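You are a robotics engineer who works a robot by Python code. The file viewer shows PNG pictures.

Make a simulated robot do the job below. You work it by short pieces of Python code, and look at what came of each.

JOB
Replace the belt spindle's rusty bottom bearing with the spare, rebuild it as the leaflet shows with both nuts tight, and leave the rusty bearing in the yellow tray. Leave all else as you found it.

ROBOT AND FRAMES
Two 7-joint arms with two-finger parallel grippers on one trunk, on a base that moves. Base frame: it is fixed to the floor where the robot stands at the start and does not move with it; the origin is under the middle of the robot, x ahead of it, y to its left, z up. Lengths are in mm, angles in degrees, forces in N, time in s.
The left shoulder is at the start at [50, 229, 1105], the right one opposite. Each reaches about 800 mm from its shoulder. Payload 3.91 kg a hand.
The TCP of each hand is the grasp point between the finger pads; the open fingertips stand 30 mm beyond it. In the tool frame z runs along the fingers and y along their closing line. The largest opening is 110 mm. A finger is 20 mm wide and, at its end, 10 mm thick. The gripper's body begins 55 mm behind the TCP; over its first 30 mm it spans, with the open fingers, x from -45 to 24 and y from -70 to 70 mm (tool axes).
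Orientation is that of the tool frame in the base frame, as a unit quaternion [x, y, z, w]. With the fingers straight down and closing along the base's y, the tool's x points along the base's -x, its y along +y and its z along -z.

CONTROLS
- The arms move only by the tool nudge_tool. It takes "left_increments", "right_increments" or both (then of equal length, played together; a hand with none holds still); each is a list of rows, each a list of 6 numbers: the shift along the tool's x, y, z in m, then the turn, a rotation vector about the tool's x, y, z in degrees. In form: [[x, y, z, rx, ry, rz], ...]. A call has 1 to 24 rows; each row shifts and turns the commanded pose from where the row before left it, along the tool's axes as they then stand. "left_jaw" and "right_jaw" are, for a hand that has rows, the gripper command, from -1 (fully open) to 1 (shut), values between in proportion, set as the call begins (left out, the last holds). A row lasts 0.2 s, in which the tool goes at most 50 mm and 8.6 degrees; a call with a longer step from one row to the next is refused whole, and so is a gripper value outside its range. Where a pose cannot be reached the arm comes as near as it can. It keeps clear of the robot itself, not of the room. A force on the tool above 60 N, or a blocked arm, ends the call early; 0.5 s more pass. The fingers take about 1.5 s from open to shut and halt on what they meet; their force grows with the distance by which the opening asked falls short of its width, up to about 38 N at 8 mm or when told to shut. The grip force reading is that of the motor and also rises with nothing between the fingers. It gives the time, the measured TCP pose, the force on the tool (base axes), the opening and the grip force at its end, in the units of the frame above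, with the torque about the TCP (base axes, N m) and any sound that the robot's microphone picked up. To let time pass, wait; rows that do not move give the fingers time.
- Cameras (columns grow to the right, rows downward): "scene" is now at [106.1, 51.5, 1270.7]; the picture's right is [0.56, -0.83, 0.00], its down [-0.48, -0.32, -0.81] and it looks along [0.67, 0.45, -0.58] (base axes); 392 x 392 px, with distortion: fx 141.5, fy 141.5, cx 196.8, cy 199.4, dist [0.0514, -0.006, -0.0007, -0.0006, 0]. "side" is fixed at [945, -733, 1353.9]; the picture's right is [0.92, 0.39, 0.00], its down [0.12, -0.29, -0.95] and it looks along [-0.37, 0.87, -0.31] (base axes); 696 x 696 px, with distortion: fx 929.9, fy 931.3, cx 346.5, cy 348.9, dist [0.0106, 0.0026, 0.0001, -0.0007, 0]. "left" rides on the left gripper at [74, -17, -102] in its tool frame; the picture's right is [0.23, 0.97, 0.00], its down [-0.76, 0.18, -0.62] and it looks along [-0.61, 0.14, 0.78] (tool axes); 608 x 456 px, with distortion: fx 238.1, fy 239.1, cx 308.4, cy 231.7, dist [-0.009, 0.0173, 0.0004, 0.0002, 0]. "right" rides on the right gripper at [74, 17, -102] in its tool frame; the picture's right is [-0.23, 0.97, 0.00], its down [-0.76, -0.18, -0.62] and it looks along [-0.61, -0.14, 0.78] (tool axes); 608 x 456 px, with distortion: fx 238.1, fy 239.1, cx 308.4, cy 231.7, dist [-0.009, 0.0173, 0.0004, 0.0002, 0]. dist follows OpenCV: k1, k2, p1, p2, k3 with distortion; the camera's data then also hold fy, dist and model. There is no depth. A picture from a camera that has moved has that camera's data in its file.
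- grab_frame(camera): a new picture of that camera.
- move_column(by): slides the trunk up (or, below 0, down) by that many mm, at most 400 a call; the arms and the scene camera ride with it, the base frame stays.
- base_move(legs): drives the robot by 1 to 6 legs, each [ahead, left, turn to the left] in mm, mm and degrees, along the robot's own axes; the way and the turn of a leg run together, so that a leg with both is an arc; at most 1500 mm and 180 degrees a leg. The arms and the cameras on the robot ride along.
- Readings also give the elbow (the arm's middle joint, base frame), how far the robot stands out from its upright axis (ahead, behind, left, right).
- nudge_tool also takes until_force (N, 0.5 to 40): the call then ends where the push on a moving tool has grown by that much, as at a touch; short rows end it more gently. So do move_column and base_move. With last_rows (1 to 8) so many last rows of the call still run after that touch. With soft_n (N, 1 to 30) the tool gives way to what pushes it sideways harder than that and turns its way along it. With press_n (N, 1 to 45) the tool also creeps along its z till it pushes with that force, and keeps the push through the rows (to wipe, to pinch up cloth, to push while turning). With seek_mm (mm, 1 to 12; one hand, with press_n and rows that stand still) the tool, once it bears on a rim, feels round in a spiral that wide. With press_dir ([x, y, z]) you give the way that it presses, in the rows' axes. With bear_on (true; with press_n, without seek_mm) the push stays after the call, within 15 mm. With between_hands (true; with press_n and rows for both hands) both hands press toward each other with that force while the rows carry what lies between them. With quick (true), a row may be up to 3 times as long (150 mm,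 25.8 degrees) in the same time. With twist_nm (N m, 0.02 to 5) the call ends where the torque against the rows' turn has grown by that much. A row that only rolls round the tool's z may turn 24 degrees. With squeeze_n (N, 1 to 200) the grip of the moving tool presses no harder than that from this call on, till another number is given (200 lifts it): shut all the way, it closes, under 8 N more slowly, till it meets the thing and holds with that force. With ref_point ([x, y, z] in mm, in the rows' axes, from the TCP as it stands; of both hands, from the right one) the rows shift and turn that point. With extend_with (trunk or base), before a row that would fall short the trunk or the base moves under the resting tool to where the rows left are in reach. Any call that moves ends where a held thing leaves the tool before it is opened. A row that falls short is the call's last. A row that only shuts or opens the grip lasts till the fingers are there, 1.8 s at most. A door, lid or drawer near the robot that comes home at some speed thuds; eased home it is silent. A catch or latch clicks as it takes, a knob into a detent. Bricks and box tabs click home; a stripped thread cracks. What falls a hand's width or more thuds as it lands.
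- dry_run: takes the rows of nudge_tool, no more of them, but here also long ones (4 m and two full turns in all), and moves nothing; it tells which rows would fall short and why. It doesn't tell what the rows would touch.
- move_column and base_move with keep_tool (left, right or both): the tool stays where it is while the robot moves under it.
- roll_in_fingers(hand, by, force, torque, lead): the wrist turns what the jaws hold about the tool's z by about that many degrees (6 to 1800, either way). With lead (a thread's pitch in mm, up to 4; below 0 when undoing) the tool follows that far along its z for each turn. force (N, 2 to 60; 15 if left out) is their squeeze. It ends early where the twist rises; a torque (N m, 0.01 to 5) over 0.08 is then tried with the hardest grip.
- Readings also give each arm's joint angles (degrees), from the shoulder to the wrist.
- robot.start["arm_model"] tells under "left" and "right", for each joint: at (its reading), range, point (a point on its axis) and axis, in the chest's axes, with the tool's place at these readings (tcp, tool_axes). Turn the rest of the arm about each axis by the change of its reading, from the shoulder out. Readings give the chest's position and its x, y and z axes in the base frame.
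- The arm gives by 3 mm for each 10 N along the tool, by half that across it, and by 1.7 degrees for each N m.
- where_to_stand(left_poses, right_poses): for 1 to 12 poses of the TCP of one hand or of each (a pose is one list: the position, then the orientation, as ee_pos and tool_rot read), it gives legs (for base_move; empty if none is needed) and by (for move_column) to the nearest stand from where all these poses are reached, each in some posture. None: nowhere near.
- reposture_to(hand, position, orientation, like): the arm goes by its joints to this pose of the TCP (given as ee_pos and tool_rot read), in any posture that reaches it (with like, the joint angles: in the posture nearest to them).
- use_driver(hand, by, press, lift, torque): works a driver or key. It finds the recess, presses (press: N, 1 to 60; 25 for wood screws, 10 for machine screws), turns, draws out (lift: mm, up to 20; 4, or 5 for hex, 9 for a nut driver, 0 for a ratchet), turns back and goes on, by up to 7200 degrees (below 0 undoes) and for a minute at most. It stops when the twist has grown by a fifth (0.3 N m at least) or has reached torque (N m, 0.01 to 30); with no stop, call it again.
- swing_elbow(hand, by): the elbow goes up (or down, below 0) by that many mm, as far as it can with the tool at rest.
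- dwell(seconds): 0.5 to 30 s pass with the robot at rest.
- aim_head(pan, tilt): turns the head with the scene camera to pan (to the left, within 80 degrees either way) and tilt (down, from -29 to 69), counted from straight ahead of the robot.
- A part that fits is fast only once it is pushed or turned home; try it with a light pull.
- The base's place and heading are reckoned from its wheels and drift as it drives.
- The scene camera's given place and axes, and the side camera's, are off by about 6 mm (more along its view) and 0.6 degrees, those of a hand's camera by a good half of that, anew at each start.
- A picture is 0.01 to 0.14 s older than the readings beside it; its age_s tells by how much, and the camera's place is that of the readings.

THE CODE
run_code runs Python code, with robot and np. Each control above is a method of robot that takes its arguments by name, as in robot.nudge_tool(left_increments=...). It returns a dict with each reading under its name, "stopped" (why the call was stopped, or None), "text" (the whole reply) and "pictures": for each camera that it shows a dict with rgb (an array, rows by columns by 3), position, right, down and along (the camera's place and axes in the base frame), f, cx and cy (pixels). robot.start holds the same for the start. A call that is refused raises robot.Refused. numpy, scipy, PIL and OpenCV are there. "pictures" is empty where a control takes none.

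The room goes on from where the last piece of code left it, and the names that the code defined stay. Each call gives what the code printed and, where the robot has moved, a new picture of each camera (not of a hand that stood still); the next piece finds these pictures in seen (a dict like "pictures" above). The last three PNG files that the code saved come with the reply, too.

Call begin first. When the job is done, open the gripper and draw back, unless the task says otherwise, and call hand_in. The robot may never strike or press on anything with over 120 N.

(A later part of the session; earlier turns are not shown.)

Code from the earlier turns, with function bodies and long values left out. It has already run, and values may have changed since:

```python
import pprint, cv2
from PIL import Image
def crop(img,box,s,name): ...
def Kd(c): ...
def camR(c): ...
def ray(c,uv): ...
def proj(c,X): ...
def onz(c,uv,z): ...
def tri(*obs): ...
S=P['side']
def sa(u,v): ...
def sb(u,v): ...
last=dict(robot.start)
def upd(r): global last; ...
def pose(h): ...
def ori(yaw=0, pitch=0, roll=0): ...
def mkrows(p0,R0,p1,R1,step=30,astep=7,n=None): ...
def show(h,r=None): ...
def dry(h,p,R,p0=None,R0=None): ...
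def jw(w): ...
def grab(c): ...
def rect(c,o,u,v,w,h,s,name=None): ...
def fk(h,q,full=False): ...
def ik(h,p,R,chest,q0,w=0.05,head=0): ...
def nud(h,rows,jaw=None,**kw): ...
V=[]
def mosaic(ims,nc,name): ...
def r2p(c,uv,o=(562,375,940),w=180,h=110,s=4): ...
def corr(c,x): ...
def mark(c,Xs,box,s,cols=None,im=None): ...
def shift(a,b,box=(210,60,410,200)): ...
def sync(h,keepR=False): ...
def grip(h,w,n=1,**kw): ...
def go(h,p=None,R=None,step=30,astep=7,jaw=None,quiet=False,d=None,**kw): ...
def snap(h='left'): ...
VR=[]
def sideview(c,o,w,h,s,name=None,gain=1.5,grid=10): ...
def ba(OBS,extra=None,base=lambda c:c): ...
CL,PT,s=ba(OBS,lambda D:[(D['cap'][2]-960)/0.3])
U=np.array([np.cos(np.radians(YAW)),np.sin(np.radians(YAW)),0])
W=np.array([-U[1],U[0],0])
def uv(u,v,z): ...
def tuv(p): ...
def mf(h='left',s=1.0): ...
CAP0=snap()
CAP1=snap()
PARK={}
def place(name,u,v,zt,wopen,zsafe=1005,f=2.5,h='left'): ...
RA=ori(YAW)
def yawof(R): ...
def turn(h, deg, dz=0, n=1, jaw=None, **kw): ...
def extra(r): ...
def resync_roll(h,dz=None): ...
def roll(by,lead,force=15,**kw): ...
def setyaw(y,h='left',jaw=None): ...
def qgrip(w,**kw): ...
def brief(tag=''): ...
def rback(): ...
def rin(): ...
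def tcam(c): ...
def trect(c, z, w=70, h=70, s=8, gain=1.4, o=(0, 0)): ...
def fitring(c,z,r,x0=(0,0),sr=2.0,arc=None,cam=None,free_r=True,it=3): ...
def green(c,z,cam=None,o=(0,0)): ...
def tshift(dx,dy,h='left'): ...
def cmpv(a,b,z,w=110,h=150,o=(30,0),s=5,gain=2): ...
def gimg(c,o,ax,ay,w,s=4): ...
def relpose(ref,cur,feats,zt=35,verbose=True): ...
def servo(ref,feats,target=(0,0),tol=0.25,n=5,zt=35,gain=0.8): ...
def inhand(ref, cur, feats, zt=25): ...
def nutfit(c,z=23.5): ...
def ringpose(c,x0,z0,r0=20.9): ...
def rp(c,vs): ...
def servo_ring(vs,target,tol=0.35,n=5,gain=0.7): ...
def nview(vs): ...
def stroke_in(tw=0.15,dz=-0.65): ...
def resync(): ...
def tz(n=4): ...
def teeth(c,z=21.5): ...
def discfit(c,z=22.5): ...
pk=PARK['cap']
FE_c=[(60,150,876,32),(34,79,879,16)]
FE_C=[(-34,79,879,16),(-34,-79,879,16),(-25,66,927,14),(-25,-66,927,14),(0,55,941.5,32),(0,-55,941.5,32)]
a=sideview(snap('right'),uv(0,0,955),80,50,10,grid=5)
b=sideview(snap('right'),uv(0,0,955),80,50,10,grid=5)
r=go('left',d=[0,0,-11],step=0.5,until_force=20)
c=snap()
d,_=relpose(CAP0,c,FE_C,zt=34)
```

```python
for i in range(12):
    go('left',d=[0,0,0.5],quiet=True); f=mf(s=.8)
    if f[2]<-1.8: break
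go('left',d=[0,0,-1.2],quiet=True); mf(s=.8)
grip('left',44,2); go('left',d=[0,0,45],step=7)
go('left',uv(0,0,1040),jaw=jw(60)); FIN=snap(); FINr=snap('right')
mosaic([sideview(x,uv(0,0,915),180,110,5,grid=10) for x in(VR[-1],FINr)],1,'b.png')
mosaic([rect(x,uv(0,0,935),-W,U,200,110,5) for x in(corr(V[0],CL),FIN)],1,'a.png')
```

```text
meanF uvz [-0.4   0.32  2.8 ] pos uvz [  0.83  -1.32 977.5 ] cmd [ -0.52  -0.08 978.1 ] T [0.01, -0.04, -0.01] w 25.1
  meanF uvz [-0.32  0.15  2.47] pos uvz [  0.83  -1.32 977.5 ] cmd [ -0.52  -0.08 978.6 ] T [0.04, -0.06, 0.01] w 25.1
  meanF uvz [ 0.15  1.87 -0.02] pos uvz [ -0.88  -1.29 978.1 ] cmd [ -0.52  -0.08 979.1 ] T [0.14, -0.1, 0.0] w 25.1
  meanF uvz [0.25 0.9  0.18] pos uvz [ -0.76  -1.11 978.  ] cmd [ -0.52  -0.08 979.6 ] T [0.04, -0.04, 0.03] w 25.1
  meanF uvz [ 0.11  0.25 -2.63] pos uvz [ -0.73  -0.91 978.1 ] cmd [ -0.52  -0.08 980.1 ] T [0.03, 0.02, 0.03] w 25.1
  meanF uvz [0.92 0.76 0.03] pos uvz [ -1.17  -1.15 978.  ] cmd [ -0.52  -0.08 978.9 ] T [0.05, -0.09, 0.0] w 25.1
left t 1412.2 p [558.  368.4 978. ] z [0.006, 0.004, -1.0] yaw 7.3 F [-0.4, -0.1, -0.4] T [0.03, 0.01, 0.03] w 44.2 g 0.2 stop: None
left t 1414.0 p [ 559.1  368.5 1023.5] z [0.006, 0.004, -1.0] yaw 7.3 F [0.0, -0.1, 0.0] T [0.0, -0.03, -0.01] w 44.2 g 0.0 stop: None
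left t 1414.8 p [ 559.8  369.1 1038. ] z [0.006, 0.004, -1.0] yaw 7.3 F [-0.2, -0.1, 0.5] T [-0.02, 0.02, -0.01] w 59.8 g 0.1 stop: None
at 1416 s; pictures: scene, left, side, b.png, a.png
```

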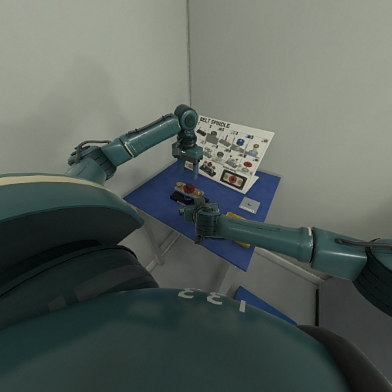

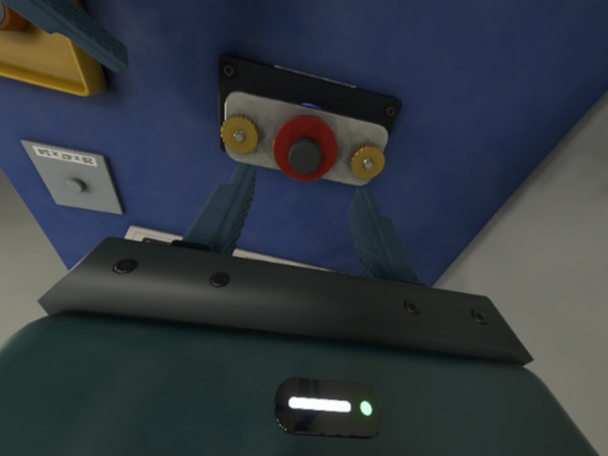

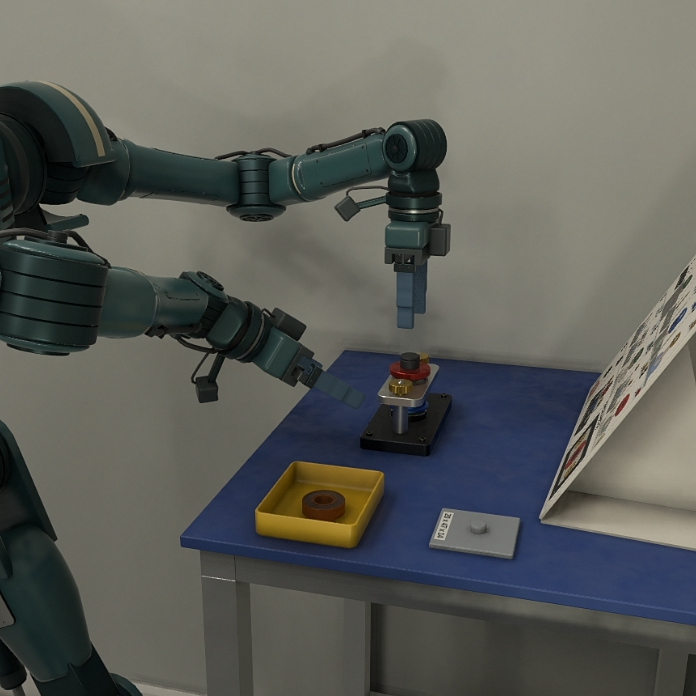

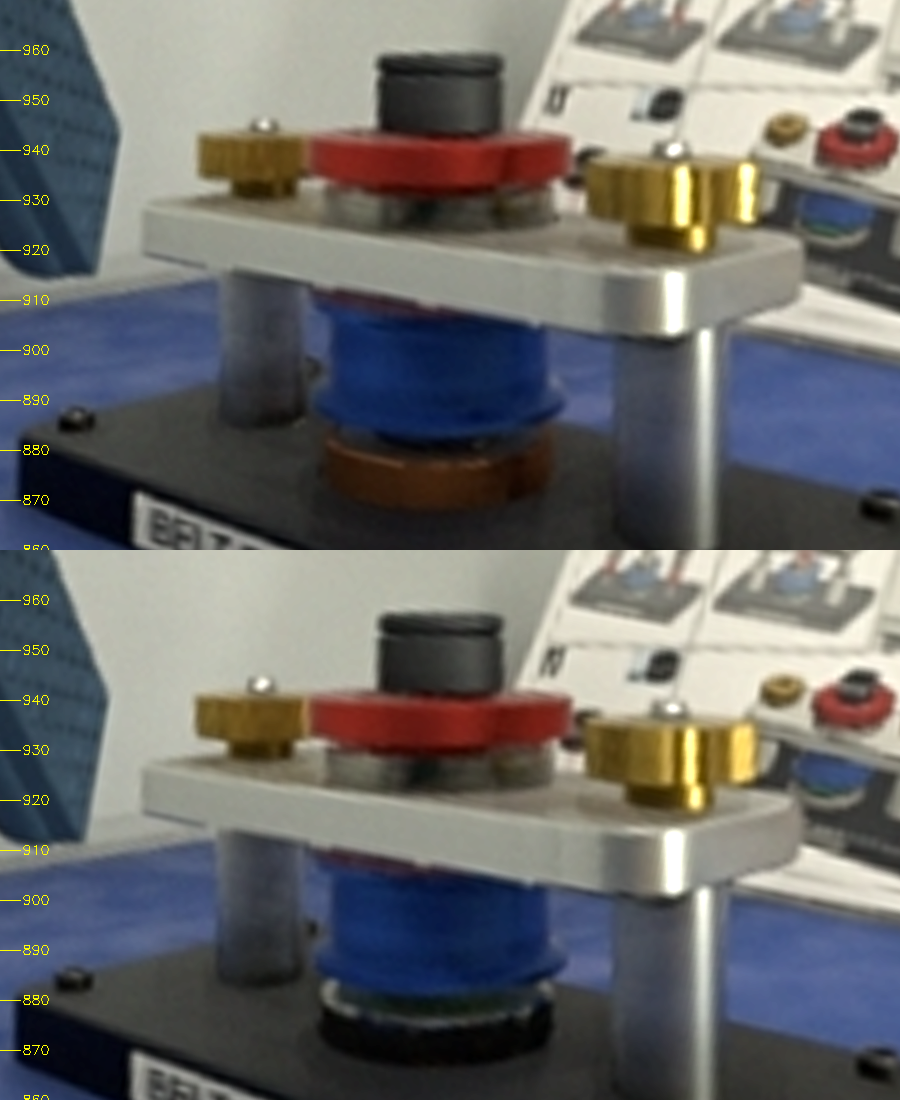

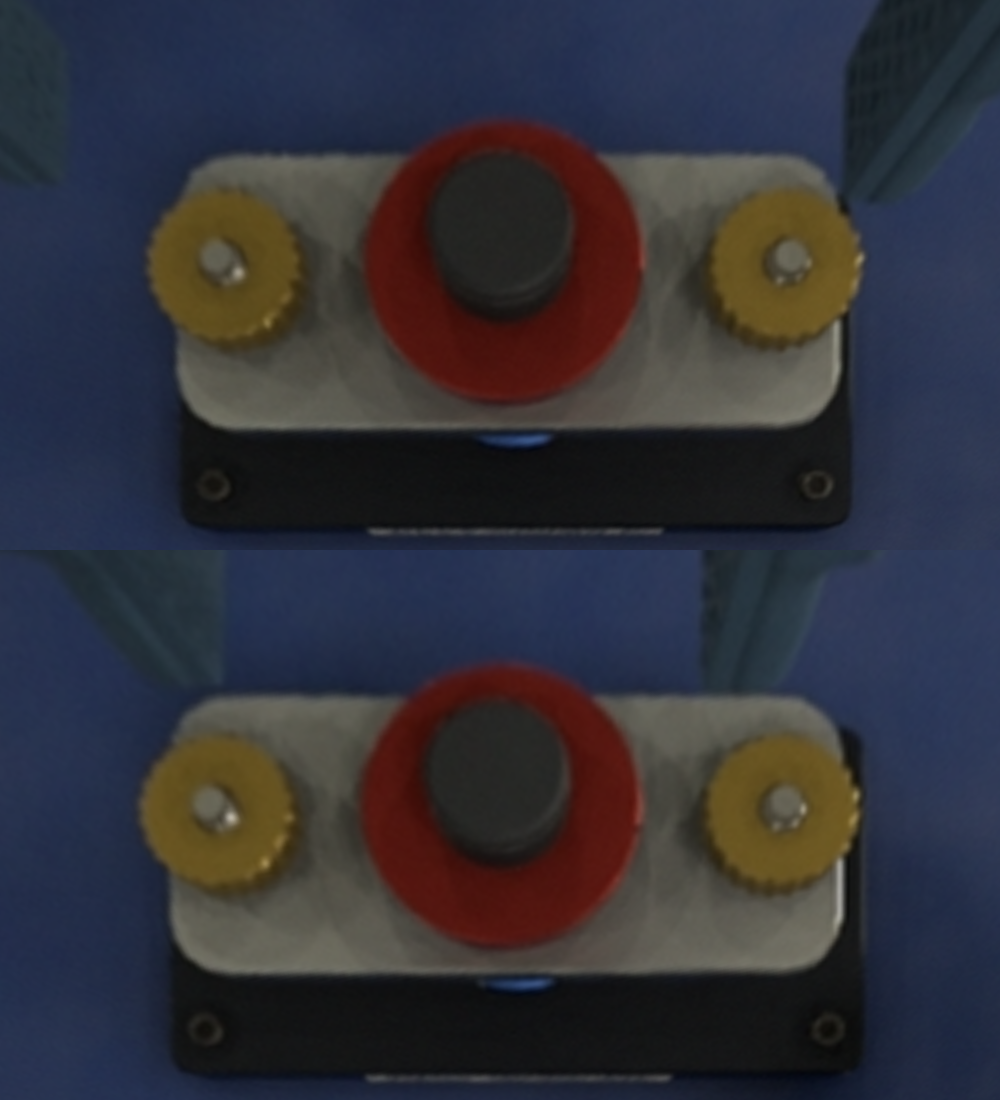

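```python
rback(); go('right',[400,-20,1140],ori(35,15),step=25,jaw=-1)
go('left',uv(0,0,1090),jaw=-1,step=15); go('left',[470,330,1130],step=20); print(last['left_elbow'],last['right_elbow'],last['stands out'])
upd(robot.dwell(seconds=3)); s2=grab('side')
mosaic([cv2.resize(x['rgb'][320:580,230:620],None,fx=2.4,fy=2.4,interpolation=cv2.INTER_CUBIC) for x in(S,s2)],1,'a.png')
```

```text
right t 1417.9 p [ 449.6  128.4 1028.5] z [0.523, 0.629, -0.575] yaw 50.2 F [0.6, 0.3, -1.5] T [0.03, -0.01, -0.01] w 109.9 g 0.0 stop: None
right t 1420.1 p [ 400.6  -20.4 1140.8] z [0.212, 0.152, -0.965] yaw 35.0 F [-0.3, 0.2, -0.2] T [-0.02, 0.01, -0.01] w 109.9 g 0.0 stop: None
left t 1421.4 p [ 558.7  369.6 1088.5] z [0.0, -0.002, -1.0] yaw 7.5 F [-0.1, 0.6, -0.3] T [0.01, 0.01, -0.01] w 110.2 g 0.0 stop: None
left t 1423.1 p [ 468.8  330.5 1128.4] z [0.006, 0.002, -1.0] yaw 7.6 F [0.0, 0.4, -1.1] T [-0.02, -0.02, 0.0] w 110.2 g 0.1 stop: None
[238.8, 487.9, 1205.0] [436.4, -342.2, 1320.4] [416.0, 295.0, 594.0, 360.0]
at 1426 s; pictures: scene, right, left, side, a.png
```

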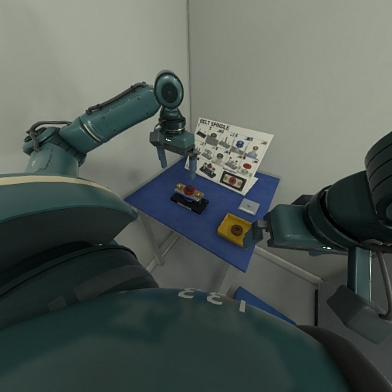

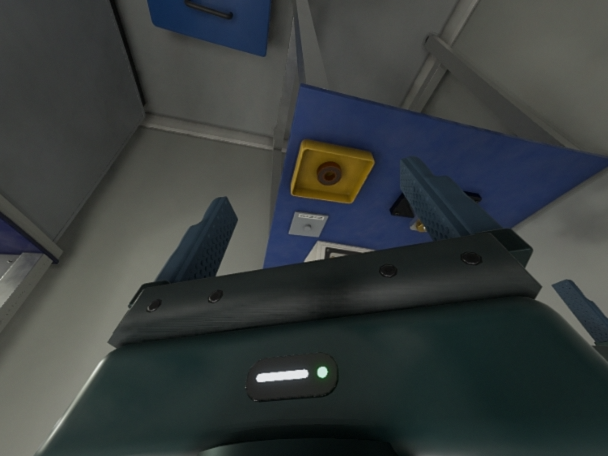

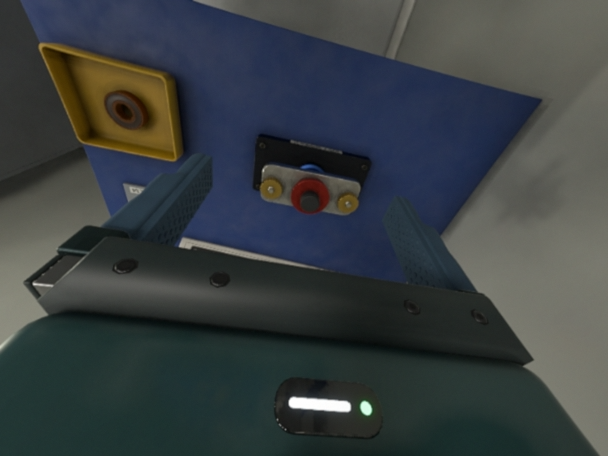

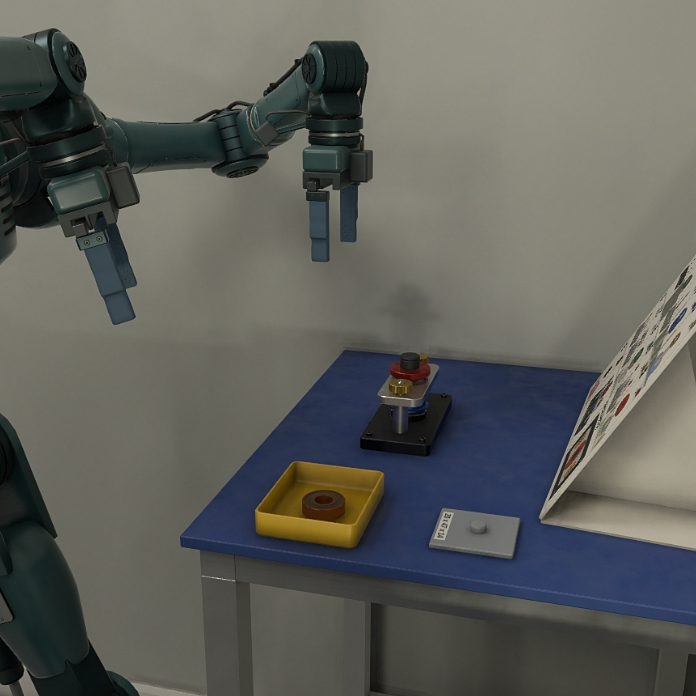

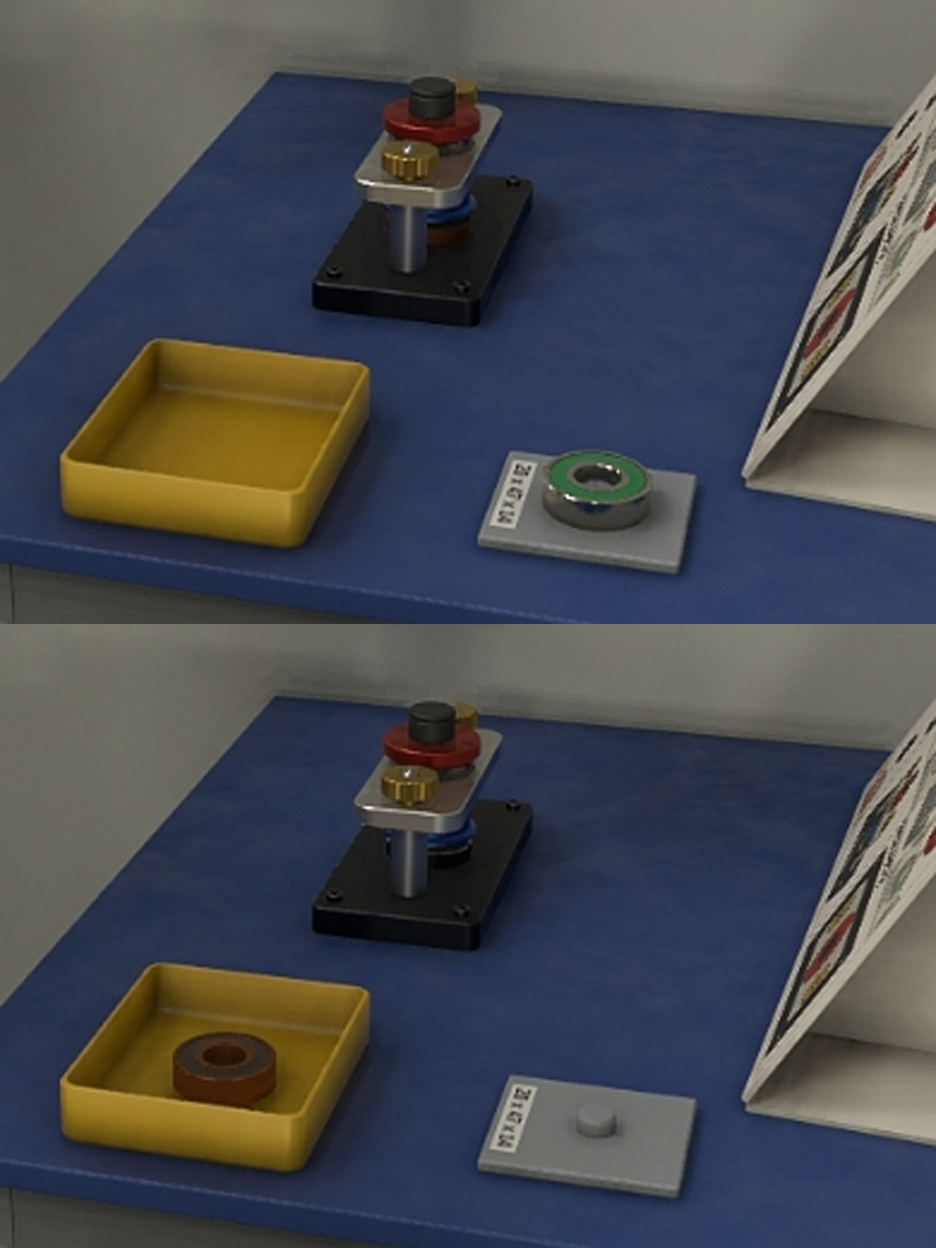

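Request:
hand_in()

```text
Handed in.
```

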